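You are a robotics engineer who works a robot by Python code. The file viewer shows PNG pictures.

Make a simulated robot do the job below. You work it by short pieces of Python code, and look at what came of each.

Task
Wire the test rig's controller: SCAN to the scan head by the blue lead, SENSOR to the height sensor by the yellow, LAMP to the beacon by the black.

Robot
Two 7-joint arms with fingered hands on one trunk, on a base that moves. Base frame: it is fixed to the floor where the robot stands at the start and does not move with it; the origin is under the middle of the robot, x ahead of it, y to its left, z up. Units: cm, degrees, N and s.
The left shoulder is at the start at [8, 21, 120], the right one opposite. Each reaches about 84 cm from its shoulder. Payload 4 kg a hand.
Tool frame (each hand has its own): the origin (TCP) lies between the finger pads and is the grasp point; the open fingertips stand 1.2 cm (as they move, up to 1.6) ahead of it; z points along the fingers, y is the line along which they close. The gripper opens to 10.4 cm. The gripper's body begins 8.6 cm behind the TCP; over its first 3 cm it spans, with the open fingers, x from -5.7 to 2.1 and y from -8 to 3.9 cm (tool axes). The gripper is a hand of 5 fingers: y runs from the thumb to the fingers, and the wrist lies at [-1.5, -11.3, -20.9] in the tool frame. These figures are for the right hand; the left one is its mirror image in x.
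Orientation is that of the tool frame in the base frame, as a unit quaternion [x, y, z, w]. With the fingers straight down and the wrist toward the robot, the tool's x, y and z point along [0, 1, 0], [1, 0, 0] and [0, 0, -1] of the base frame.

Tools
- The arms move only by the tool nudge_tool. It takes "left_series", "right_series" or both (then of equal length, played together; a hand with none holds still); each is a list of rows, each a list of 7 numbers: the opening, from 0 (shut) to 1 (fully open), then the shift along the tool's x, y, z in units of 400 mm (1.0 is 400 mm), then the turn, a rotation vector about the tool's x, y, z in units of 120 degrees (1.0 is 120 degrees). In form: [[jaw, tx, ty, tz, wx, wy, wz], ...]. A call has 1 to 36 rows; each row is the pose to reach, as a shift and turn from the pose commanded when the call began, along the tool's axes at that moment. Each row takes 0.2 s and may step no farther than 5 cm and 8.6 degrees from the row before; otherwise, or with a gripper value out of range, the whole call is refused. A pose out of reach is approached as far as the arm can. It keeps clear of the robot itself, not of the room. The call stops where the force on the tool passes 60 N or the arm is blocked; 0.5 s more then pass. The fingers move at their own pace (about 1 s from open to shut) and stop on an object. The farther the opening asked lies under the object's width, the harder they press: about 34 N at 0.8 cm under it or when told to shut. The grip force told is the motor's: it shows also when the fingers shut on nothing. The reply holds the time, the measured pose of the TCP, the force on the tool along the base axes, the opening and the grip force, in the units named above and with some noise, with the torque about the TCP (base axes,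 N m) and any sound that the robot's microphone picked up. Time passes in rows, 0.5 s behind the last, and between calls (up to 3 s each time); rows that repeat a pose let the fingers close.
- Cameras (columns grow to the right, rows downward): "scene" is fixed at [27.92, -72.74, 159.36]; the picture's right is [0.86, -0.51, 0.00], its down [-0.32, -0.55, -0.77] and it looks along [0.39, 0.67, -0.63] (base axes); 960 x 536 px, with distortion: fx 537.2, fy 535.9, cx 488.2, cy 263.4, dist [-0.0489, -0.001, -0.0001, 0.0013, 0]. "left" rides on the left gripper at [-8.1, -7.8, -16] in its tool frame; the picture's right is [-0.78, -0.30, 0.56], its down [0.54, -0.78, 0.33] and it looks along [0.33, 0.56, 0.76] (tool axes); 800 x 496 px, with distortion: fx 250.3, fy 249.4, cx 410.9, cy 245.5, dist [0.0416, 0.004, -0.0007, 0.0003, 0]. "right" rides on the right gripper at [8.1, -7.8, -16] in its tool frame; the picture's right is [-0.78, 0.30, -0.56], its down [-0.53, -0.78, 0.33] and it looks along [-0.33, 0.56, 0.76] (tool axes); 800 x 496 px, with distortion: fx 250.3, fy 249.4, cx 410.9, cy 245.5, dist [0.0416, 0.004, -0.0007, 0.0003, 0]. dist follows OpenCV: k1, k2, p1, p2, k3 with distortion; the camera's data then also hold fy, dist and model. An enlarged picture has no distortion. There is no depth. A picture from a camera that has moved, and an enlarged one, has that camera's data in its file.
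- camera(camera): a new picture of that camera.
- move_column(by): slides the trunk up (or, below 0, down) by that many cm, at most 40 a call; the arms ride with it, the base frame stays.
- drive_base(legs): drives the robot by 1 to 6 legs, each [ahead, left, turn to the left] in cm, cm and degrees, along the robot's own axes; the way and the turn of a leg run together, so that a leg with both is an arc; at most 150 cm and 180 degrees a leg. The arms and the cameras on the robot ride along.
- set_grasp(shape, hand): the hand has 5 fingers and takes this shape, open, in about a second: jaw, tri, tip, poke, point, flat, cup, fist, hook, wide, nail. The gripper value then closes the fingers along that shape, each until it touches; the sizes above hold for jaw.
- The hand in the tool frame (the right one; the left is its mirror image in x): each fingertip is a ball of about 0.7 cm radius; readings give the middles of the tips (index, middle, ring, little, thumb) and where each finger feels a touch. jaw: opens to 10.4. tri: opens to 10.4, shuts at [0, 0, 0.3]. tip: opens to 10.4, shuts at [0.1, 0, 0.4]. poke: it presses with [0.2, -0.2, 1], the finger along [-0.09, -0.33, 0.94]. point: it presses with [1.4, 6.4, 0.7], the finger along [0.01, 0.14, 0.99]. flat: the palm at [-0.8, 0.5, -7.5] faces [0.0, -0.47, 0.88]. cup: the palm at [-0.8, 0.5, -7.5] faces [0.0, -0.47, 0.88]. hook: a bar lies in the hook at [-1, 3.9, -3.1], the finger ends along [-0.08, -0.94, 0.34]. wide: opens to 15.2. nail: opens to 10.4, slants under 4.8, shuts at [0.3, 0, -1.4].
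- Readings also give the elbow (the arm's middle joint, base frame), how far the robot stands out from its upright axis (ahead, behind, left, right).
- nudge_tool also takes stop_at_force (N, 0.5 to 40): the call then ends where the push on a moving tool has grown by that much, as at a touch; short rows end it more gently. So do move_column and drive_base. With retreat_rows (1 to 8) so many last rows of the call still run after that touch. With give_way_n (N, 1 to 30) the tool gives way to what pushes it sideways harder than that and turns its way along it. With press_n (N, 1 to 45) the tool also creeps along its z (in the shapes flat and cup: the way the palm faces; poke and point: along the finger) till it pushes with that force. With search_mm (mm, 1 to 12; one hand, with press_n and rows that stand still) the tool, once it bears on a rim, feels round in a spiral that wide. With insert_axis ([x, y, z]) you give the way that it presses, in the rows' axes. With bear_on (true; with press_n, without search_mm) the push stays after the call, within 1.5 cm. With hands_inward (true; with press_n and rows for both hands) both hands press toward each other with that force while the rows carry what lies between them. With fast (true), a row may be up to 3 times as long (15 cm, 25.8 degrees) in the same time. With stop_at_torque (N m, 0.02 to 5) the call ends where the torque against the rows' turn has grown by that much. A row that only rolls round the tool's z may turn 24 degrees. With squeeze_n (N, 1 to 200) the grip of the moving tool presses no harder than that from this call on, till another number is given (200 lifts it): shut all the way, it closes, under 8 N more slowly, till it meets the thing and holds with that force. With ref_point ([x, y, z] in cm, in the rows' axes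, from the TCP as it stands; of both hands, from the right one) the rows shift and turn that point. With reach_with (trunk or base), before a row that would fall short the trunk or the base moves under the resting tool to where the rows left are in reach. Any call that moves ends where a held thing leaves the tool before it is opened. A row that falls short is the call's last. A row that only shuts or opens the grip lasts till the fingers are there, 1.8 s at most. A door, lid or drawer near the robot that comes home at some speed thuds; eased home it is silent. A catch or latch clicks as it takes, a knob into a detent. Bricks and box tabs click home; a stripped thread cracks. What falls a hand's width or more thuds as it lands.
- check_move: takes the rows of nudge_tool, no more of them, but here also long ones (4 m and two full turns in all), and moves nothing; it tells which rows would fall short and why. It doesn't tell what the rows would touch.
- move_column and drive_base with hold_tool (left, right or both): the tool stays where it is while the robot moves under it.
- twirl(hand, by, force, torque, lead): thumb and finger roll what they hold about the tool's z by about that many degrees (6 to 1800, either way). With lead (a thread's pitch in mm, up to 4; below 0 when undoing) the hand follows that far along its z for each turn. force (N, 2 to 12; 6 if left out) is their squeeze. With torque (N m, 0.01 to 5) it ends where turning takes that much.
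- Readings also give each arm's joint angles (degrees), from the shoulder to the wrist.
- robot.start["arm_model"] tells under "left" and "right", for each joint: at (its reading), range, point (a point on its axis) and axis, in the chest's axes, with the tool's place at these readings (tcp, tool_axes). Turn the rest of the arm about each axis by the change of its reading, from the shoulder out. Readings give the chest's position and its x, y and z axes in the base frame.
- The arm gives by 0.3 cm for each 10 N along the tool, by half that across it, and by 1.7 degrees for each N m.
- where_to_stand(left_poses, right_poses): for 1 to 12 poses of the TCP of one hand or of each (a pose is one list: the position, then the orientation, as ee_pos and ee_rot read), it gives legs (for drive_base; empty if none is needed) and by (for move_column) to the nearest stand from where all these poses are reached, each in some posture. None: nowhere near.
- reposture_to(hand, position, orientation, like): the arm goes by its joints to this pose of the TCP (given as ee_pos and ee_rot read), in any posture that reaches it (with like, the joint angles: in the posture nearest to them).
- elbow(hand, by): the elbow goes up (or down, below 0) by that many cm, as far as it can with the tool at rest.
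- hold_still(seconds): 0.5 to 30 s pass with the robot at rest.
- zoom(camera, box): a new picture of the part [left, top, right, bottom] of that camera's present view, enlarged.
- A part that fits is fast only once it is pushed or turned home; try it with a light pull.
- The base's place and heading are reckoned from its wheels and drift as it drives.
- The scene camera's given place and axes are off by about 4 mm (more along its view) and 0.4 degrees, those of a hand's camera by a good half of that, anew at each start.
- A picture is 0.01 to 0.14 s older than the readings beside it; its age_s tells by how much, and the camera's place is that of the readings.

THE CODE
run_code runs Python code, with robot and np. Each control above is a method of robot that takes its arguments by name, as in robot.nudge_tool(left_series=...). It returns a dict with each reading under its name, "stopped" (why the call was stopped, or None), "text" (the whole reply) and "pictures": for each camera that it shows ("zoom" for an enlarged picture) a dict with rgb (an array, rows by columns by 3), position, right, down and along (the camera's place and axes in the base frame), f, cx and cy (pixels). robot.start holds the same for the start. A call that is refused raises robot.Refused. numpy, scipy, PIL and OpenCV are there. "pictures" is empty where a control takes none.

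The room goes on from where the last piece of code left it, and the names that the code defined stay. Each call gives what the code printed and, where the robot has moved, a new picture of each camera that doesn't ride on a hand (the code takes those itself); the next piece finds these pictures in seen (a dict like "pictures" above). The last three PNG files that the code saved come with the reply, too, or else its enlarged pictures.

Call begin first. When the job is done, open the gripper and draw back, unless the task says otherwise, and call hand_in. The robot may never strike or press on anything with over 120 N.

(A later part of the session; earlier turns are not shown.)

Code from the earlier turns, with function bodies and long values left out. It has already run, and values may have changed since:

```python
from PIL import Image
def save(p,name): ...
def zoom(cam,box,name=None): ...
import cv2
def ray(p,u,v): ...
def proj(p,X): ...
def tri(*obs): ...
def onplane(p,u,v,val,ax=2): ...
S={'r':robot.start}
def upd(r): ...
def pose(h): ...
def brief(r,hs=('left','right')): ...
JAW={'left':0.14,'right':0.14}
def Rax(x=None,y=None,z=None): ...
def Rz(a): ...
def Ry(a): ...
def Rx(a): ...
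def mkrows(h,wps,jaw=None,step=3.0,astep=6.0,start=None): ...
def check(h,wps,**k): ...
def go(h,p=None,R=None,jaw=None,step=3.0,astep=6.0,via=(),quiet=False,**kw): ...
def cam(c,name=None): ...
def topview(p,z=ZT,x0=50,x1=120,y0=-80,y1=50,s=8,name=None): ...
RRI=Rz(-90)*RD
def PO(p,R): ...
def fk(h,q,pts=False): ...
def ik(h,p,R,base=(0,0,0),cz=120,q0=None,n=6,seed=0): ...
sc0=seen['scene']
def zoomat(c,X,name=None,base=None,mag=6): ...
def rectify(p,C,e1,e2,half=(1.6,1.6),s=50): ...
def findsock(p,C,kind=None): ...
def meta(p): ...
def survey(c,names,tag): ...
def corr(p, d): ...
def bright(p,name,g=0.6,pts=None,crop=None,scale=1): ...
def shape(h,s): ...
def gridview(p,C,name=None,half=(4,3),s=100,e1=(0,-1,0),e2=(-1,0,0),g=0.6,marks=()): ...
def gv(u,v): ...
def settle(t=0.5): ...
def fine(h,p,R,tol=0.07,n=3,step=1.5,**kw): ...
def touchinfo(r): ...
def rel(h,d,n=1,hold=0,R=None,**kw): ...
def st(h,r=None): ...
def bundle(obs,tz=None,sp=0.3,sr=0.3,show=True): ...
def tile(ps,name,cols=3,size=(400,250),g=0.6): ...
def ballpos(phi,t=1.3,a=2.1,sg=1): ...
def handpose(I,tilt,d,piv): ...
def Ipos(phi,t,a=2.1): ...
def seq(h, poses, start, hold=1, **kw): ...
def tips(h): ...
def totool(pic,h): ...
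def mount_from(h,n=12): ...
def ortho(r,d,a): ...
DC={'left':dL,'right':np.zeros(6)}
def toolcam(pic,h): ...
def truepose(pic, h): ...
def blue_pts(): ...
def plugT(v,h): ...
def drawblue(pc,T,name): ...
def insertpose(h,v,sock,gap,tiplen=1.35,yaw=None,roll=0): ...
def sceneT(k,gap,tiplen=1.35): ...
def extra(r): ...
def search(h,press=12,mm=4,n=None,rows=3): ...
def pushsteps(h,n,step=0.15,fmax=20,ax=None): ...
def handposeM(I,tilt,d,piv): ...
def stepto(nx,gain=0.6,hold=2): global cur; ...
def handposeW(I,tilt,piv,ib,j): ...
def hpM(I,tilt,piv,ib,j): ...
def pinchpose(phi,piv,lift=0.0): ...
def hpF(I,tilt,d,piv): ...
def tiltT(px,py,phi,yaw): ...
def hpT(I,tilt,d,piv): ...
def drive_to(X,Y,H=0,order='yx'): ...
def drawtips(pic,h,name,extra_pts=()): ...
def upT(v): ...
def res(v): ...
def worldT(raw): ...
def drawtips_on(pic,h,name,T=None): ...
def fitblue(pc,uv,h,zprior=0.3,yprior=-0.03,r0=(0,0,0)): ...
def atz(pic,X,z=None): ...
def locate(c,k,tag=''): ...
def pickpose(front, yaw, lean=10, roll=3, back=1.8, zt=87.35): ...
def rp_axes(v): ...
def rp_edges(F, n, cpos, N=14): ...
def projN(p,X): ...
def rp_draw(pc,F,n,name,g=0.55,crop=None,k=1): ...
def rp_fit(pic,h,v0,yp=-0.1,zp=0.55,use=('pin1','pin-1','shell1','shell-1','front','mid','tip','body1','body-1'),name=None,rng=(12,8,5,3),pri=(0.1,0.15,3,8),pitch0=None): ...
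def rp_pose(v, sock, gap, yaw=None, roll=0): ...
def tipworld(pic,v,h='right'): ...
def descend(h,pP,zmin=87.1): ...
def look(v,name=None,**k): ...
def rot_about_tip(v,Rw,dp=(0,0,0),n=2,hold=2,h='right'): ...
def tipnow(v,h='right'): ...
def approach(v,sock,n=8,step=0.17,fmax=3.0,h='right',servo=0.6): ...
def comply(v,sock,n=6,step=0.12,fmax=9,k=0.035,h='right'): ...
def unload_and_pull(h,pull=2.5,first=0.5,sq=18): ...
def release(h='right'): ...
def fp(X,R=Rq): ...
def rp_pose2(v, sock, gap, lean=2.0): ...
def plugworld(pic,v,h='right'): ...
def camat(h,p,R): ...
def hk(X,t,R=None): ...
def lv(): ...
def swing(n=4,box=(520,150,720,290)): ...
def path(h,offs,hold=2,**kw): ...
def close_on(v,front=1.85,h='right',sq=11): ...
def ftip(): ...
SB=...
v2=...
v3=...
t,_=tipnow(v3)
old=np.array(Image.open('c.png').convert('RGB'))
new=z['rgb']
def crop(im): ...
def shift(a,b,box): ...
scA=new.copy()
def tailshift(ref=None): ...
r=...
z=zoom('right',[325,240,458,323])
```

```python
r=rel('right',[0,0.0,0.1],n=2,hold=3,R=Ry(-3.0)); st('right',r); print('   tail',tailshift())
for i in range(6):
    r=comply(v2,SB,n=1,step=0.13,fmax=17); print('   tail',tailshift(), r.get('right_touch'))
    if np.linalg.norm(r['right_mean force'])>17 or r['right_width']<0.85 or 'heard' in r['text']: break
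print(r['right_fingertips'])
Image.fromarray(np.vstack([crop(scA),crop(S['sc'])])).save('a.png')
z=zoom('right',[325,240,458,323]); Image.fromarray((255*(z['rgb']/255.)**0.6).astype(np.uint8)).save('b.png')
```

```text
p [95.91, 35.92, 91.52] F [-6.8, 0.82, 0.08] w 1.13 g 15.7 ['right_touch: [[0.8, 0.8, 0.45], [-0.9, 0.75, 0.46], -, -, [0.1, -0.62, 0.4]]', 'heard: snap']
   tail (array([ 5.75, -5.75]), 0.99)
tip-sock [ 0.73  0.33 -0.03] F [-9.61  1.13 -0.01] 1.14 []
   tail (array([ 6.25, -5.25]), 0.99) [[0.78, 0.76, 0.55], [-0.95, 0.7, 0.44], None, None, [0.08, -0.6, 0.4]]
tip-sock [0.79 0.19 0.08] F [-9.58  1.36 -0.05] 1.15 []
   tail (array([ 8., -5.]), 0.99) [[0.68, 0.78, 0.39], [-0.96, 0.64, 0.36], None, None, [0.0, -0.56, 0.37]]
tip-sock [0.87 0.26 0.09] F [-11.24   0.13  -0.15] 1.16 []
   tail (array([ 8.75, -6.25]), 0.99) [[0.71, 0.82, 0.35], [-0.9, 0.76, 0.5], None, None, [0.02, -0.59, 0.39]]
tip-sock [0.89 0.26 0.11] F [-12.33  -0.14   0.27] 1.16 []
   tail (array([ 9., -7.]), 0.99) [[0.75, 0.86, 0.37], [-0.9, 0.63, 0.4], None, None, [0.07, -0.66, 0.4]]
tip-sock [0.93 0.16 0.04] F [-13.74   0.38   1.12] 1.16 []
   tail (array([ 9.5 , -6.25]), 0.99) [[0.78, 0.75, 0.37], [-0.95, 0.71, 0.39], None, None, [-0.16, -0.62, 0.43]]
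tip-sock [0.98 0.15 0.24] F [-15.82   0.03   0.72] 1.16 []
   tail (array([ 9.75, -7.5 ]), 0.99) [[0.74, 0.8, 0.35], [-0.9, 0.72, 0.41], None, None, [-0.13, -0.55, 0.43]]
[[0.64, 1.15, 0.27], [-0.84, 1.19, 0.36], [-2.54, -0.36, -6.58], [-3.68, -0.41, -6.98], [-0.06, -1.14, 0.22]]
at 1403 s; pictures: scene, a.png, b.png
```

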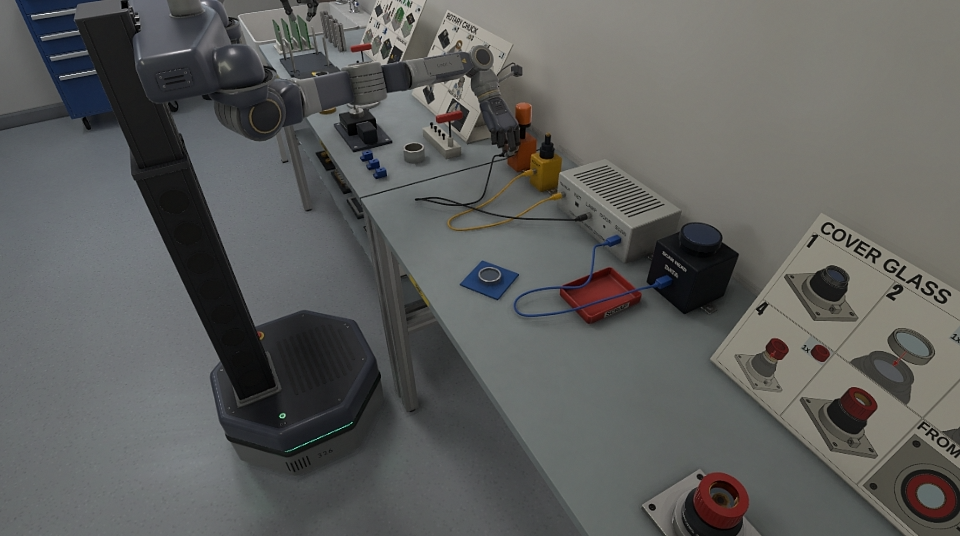

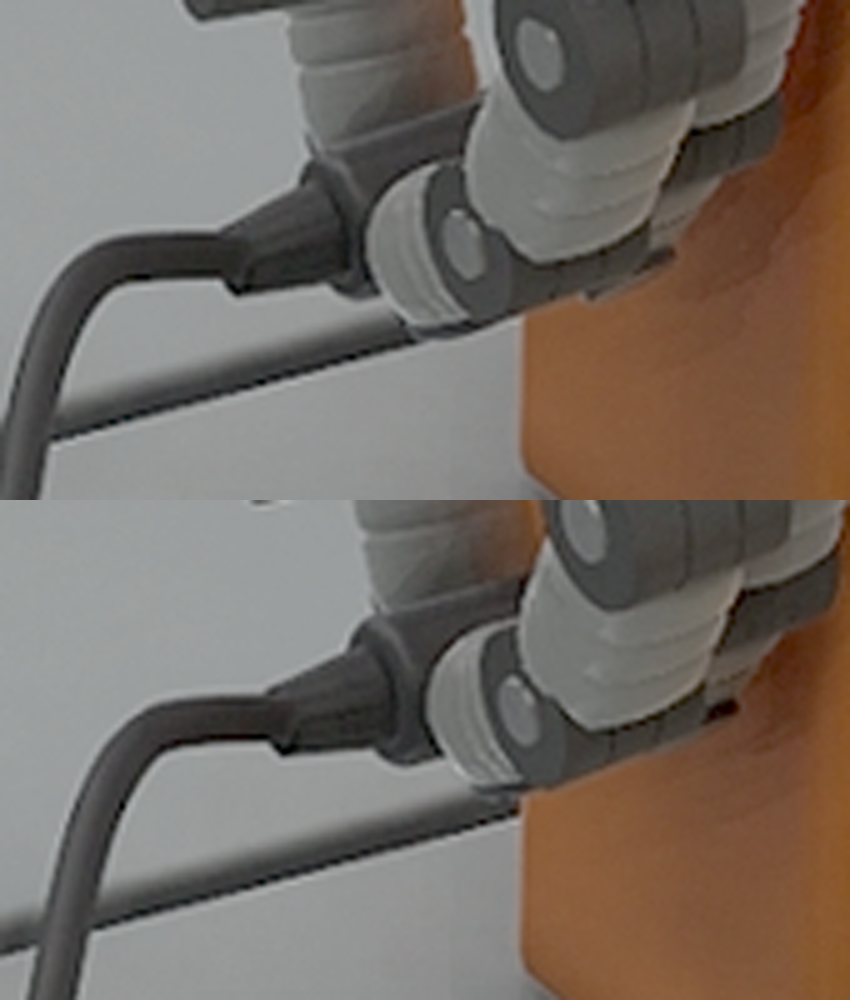

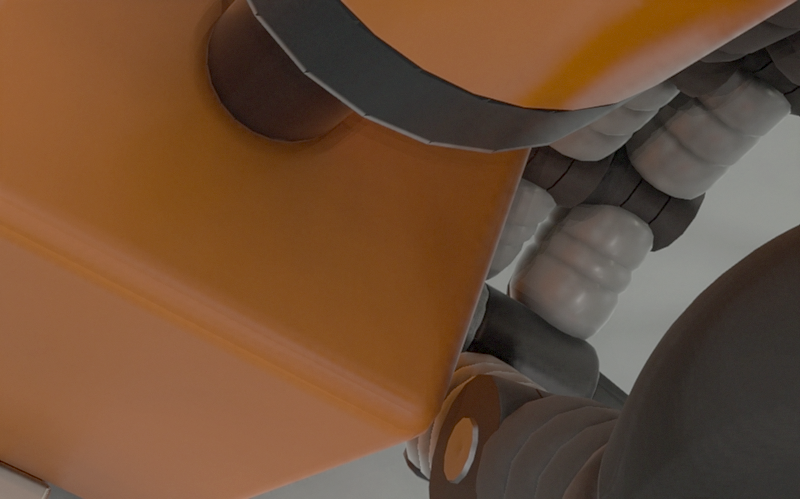

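```python
scB=S['sc'].copy()
unload_and_pull('right',sq=16)
print('tail',tailshift())
if S['r']['right_width']>0.8:
    release()
    print('tail',tailshift())
r=go('right',pose('right')[0]+[-7,-1,2],None,step=1.5,stop_at_force=6)
z=zoomat('scene',[97,36,91],'c.png',mag=6)
z=zoomat('right',[96,35.8,91],'b.png',mag=6)
```

```text
p [96.31, 35.87, 91.76] F [-6.68, -0.67, -1.75] w 1.16 g 15.6 ['right_touch: [[0.66, 0.79, 0.52], [-0.87, 0.72, 0.36], -, -, [-0.01, -0.61, 0.41]]']
[96.29, 35.88, 91.76] [-5.08, -0.79, -0.78] []
[96.15, 35.78, 91.69] [-2.37, -1.2, -1.34] []
[96.13, 35.81, 91.69] [-1.41, -2.05, -1.29] []
[96.14, 35.81, 91.69] [-1.41, -1.76, -1.01] []
[96.05, 35.83, 91.54] [2.94, -0.53, -1.02] []
relaxed [96.08, 35.84, 91.54] [1.23, -1.06, -0.53] []
tail (array([ 9. , -8.5]), 0.98)
p [96.06, 35.88, 91.57] F [-0.06, -0.26, -0.13] w 2.78 g 0.1 []
p [95.51, 35.88, 91.56] F [1.1, 0.2, 0.0] w 2.74 g 0.1 []
p [94.53, 35.94, 95.54] F [0.0, 0.8, -0.5] w 2.74 g 0.1 []
tail (array([ 9. , -8.5]), 0.98)
t=1416.7 stopped=None
 right p=[87.43, 34.99, 97.44] q=[0.999, -0.014, 0.04, 0.002] F=[0.5, 0.2, -0.6] M=[0.0, -0.02, 0.0] w=2.74 g=0.0
at 1417 s; pictures: scene, c.png, b.png
```

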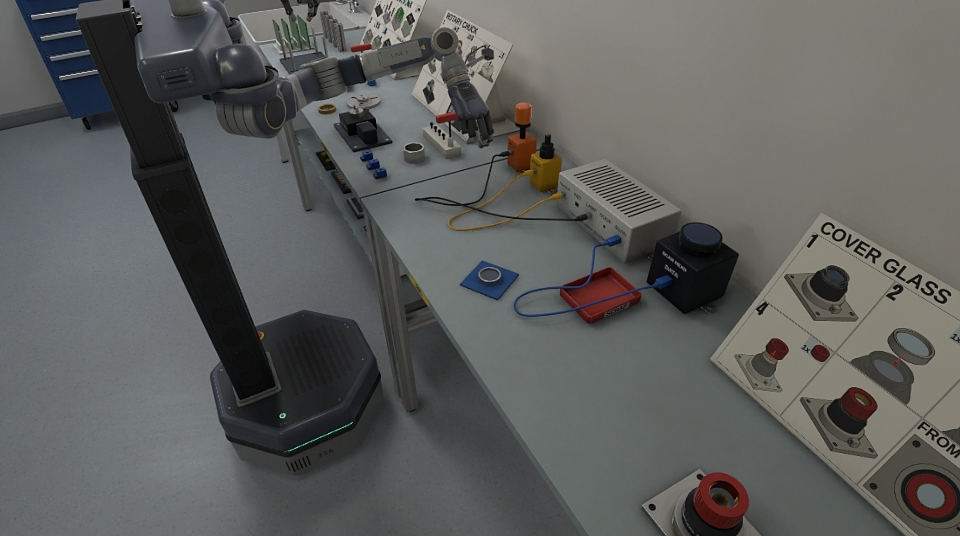

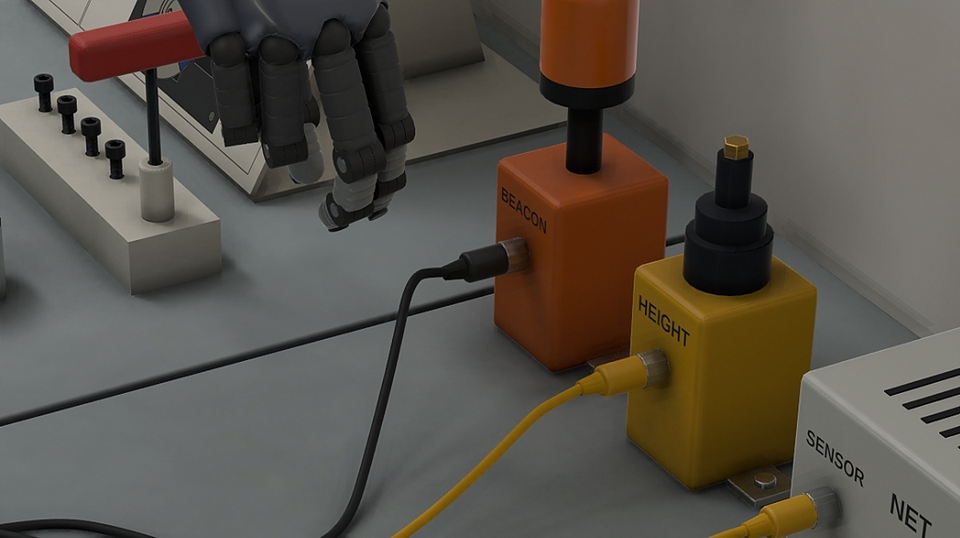

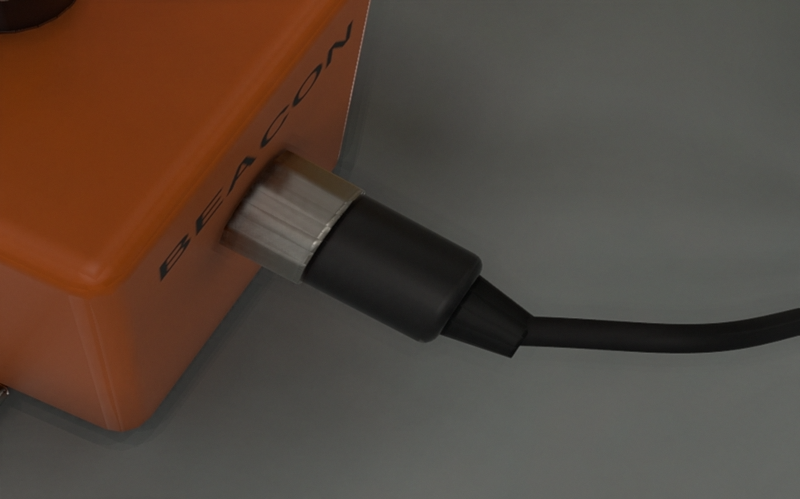

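```python
r=go('right',pose('right')[0]+[2.6,0,0],None,step=1.3,stop_at_force=6); settle()
z=zoomat('right',[97,35.8,91],mag=6); print(z['position'])
Image.fromarray((255*(z['rgb']/255.)**0.55).astype(np.uint8)).save('a.png')
gridview(corr(z,DC['right']),[96.5,35.7,91.07],'b.png',half=(2,3),s=150)
z=zoomat('right',[96.5,24.6,91],mag=6)
Image.fromarray((255*(z['rgb']/255.)**0.55).astype(np.uint8)).save('c.png')
```

```text
t=1418.2 stopped=None
 right p=[89.97, 34.99, 97.67] q=[0.999, -0.014, 0.039, 0.002] F=[0.4, -0.2, 0.3] M=[0.03, -0.01, 0.02] w=2.74 g=0.1
[ 96.91  42.61 114.13]
at 1419 s; pictures: scene, a.png, b.png, c.png
```

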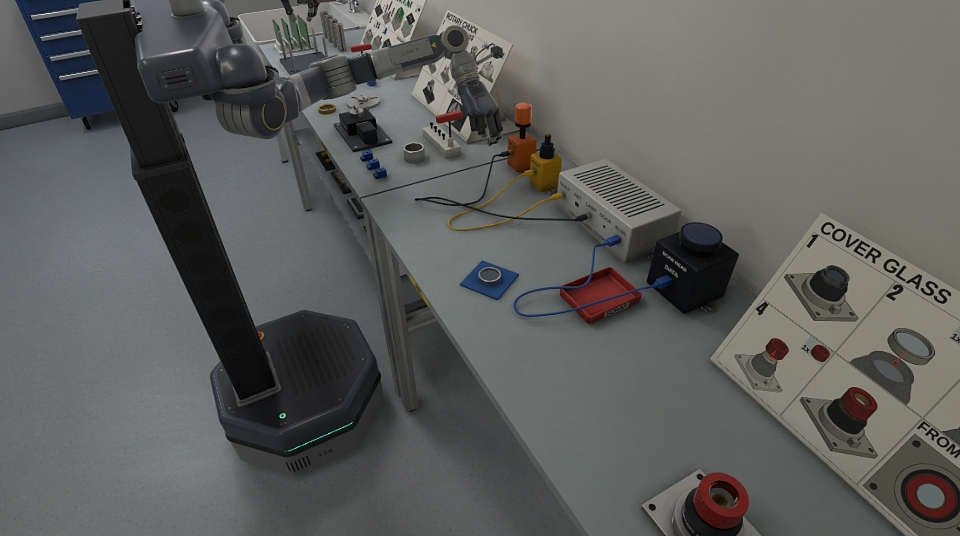

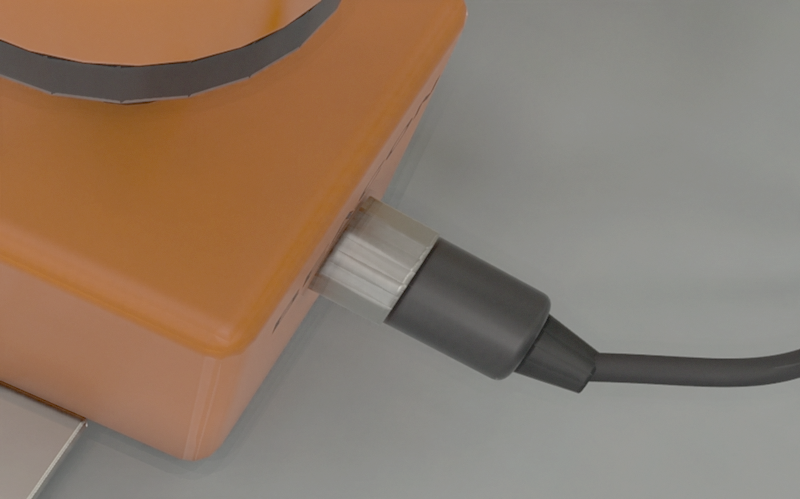

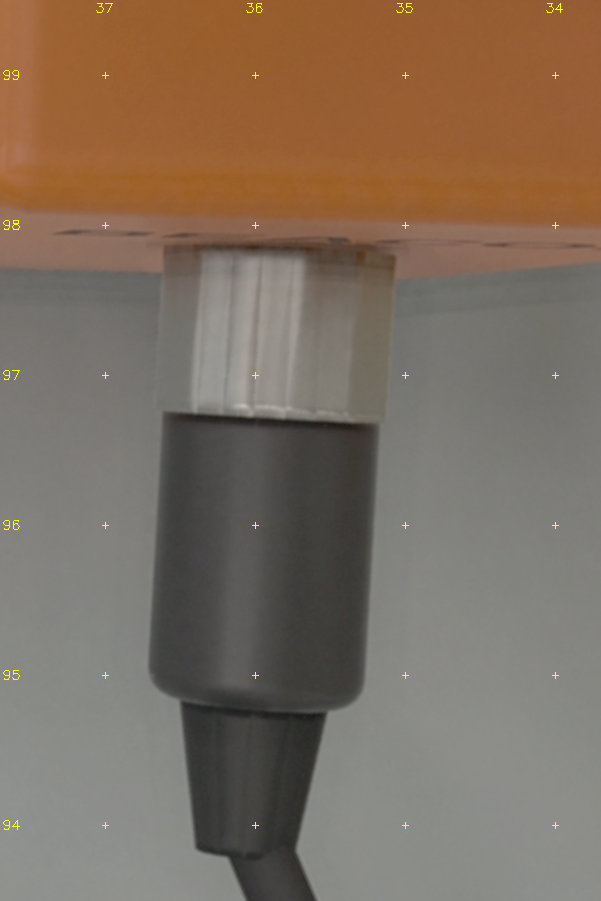

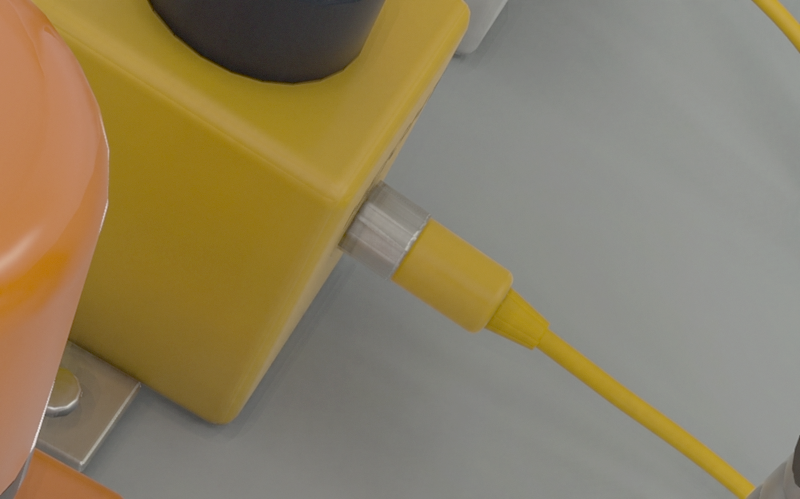

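```python
p,R=pose('right')
go('right',p+[-5,-1,8],None,step=2.0,stop_at_force=8)
go('right',[74,28,112],Rz(35)*RRI,step=2.5,stop_at_force=8)
JAW['right']=1.0; JAW['left']=1.0
r=rel('right',[0,0,0],hold=6); r=rel('left',[0,0,0],hold=6); brief(r,('left','right'))
s=cam('scene')
z=zoomat('scene',[97,22,91],'a.png',base=s,mag=5)
z=zoomat('scene',[97,-9,91],'b.png',base=s,mag=3.6)
d=cv2.absdiff(cv2.GaussianBlur(s['rgb'],(0,0),1.0),cv2.GaussianBlur(np.asarray(sc0['rgb']),(0,0),1.0))
Image.fromarray(np.vstack([np.asarray(sc0['rgb']),np.clip(d.astype(int)*4,0,255).astype(np.uint8)])).save('c.png')
```

```text
t=1423.0 stopped=None
 right p=[84.85, 33.82, 105.62] q=[0.999, -0.014, 0.04, 0.002] F=[0.4, -0.4, 0.7] M=[-0.01, -0.03, 0.02] w=2.74 g=0.1
t=1428.9 stopped=None
 right p=[74.13, 28.04, 112.32] q=[0.954, 0.301, 0.002, -0.001] F=[0.0, -0.2, -0.3] M=[0.01, -0.02, 0.01] w=2.74 g=0.0
t=1437.7 stopped=None
 left p=[62.79, 95.78, 117.0] q=[0.843, 0.538, 0.002, 0.002] F=[0.4, 0.2, -0.5] M=[-0.04, -0.03, -0.01] w=10.22 g=0.0
 right p=[74.13, 28.06, 112.29] q=[0.954, 0.301, 0.001, 0.0] F=[-0.7, -0.6, -0.2] M=[0.01, -0.02, 0.03] w=9.82 g=0.2
at 1438 s; pictures: scene, a.png, b.png, c.png
```

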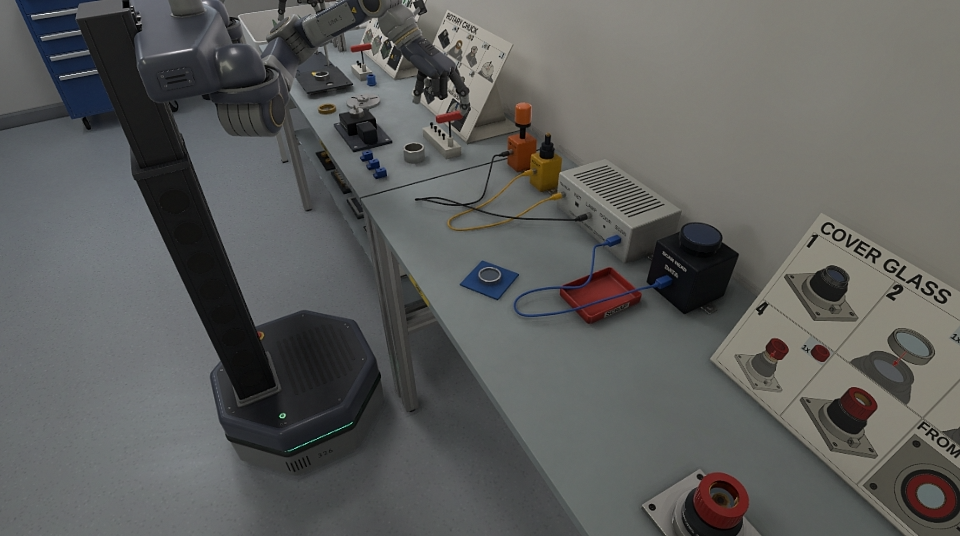

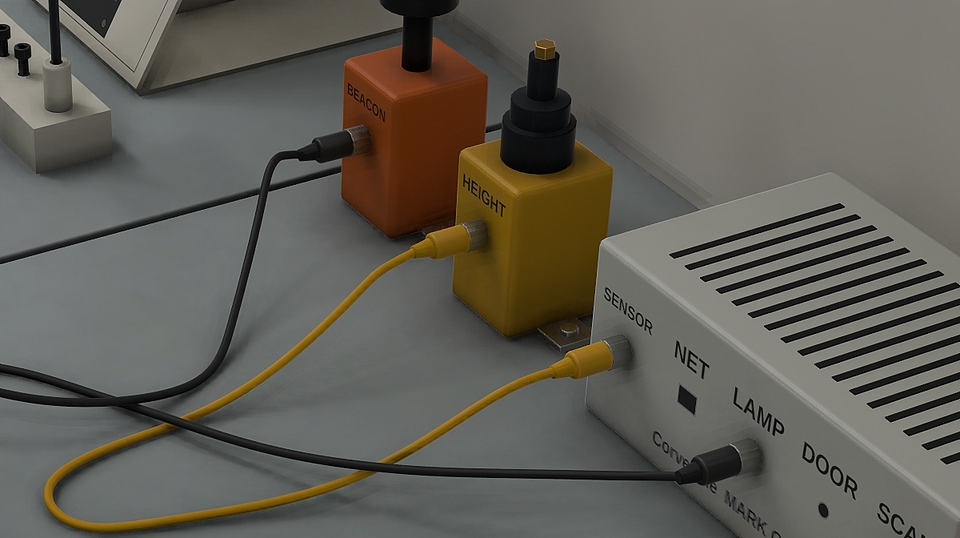

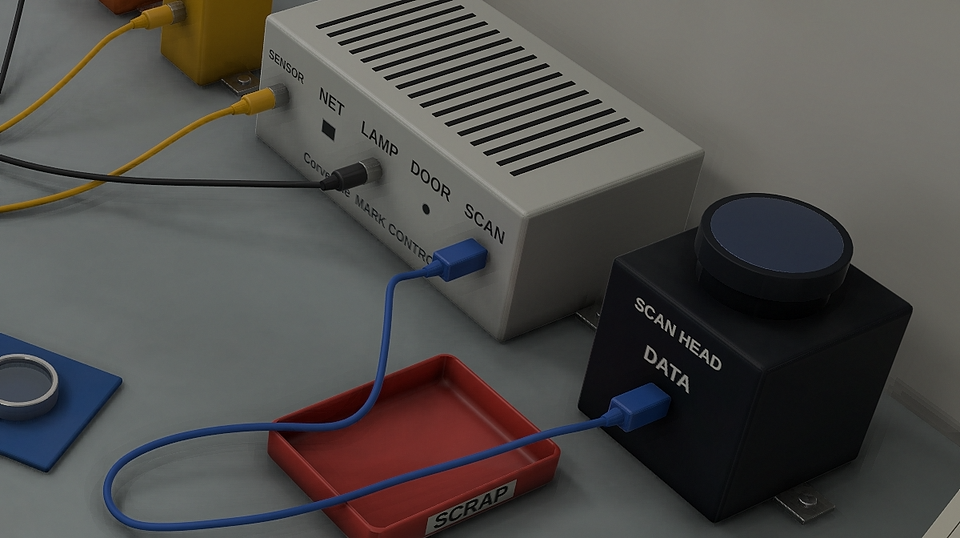

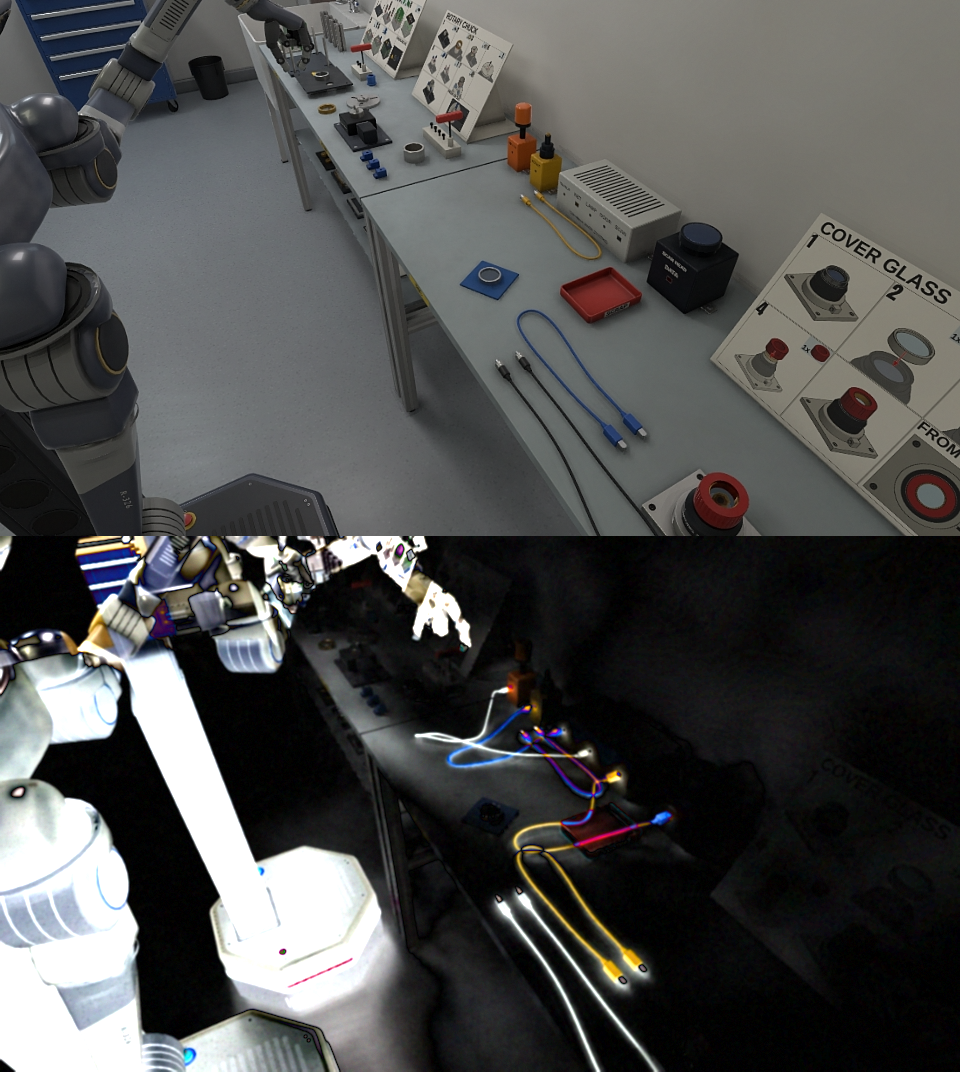

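```python
za=zoomat('scene',[97,22,91],None,mag=5)['rgb']; zb=zoomat('scene',[97,-9,91],None,mag=3.6)['rgb']
r=upd(robot.drive_base(legs=[[-22,0,0]])); print(r['stopped'],r['robot x, y, heading'],extra(r))
r=upd(robot.hold_still(seconds=6)); brief(r,('left','right')); print(extra(r))
za2=zoomat('scene',[97,22,91],None,mag=5)['rgb']; zb2=zoomat('scene',[97,-9,91],None,mag=3.6)['rgb']
for n,a,b,box in [('beacon',za,za2,(300,120,375,170)),('height',za,za2,(415,215,490,265)),('sensor',za,za2,(555,330,635,385)),('lamp',za,za2,(680,435,765,490)),('scan',zb,zb2,(425,232,492,285)),('data',zb,zb2,(600,378,675,435))]:
    print(n,shift(a,b,box))
zoomat('scene',[90,6,89],'a.png',mag=2.6)
```

```text
None [7.45, 55.34, -0.4] []
t=1445.6 stopped=None
 left p=[41.53, 95.82, 117.06] q=[0.845, 0.535, 0.002, 0.002] F=[0.5, 0.0, -0.6] M=[-0.05, -0.01, 0.0] w=10.22 g=0.0
 right p=[52.2, 27.86, 112.12] q=[0.954, 0.299, 0.0, 0.0] F=[0.5, -1.5, 0.8] M=[0.0, -0.01, 0.01] w=9.82 g=0.0
[]
beacon (array([0., 0.]), 1.0)
height (array([0., 0.]), 1.0)
sensor (array([0., 0.]), 1.0)
lamp (array([0., 0.]), 1.0)
scan (array([0., 0.]), 1.0)
data (array([0., 0.]), 1.0)
at 1446 s; pictures: scene, a.png
```

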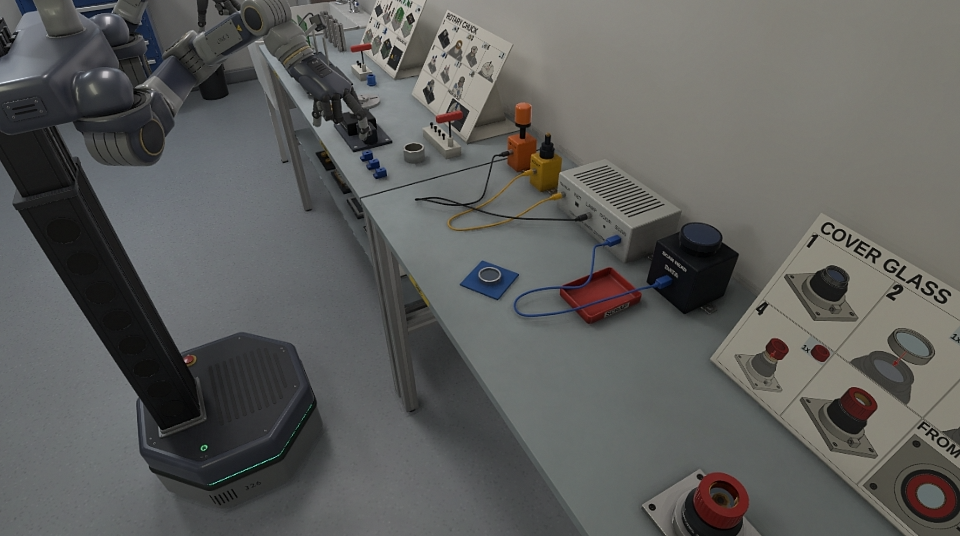

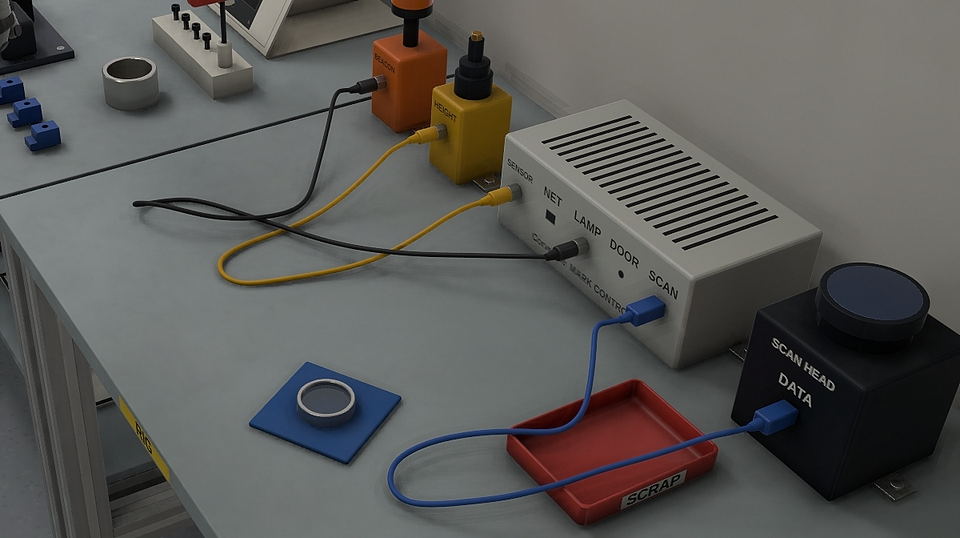

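Request:
hand_in()

```text
Handed in.
```

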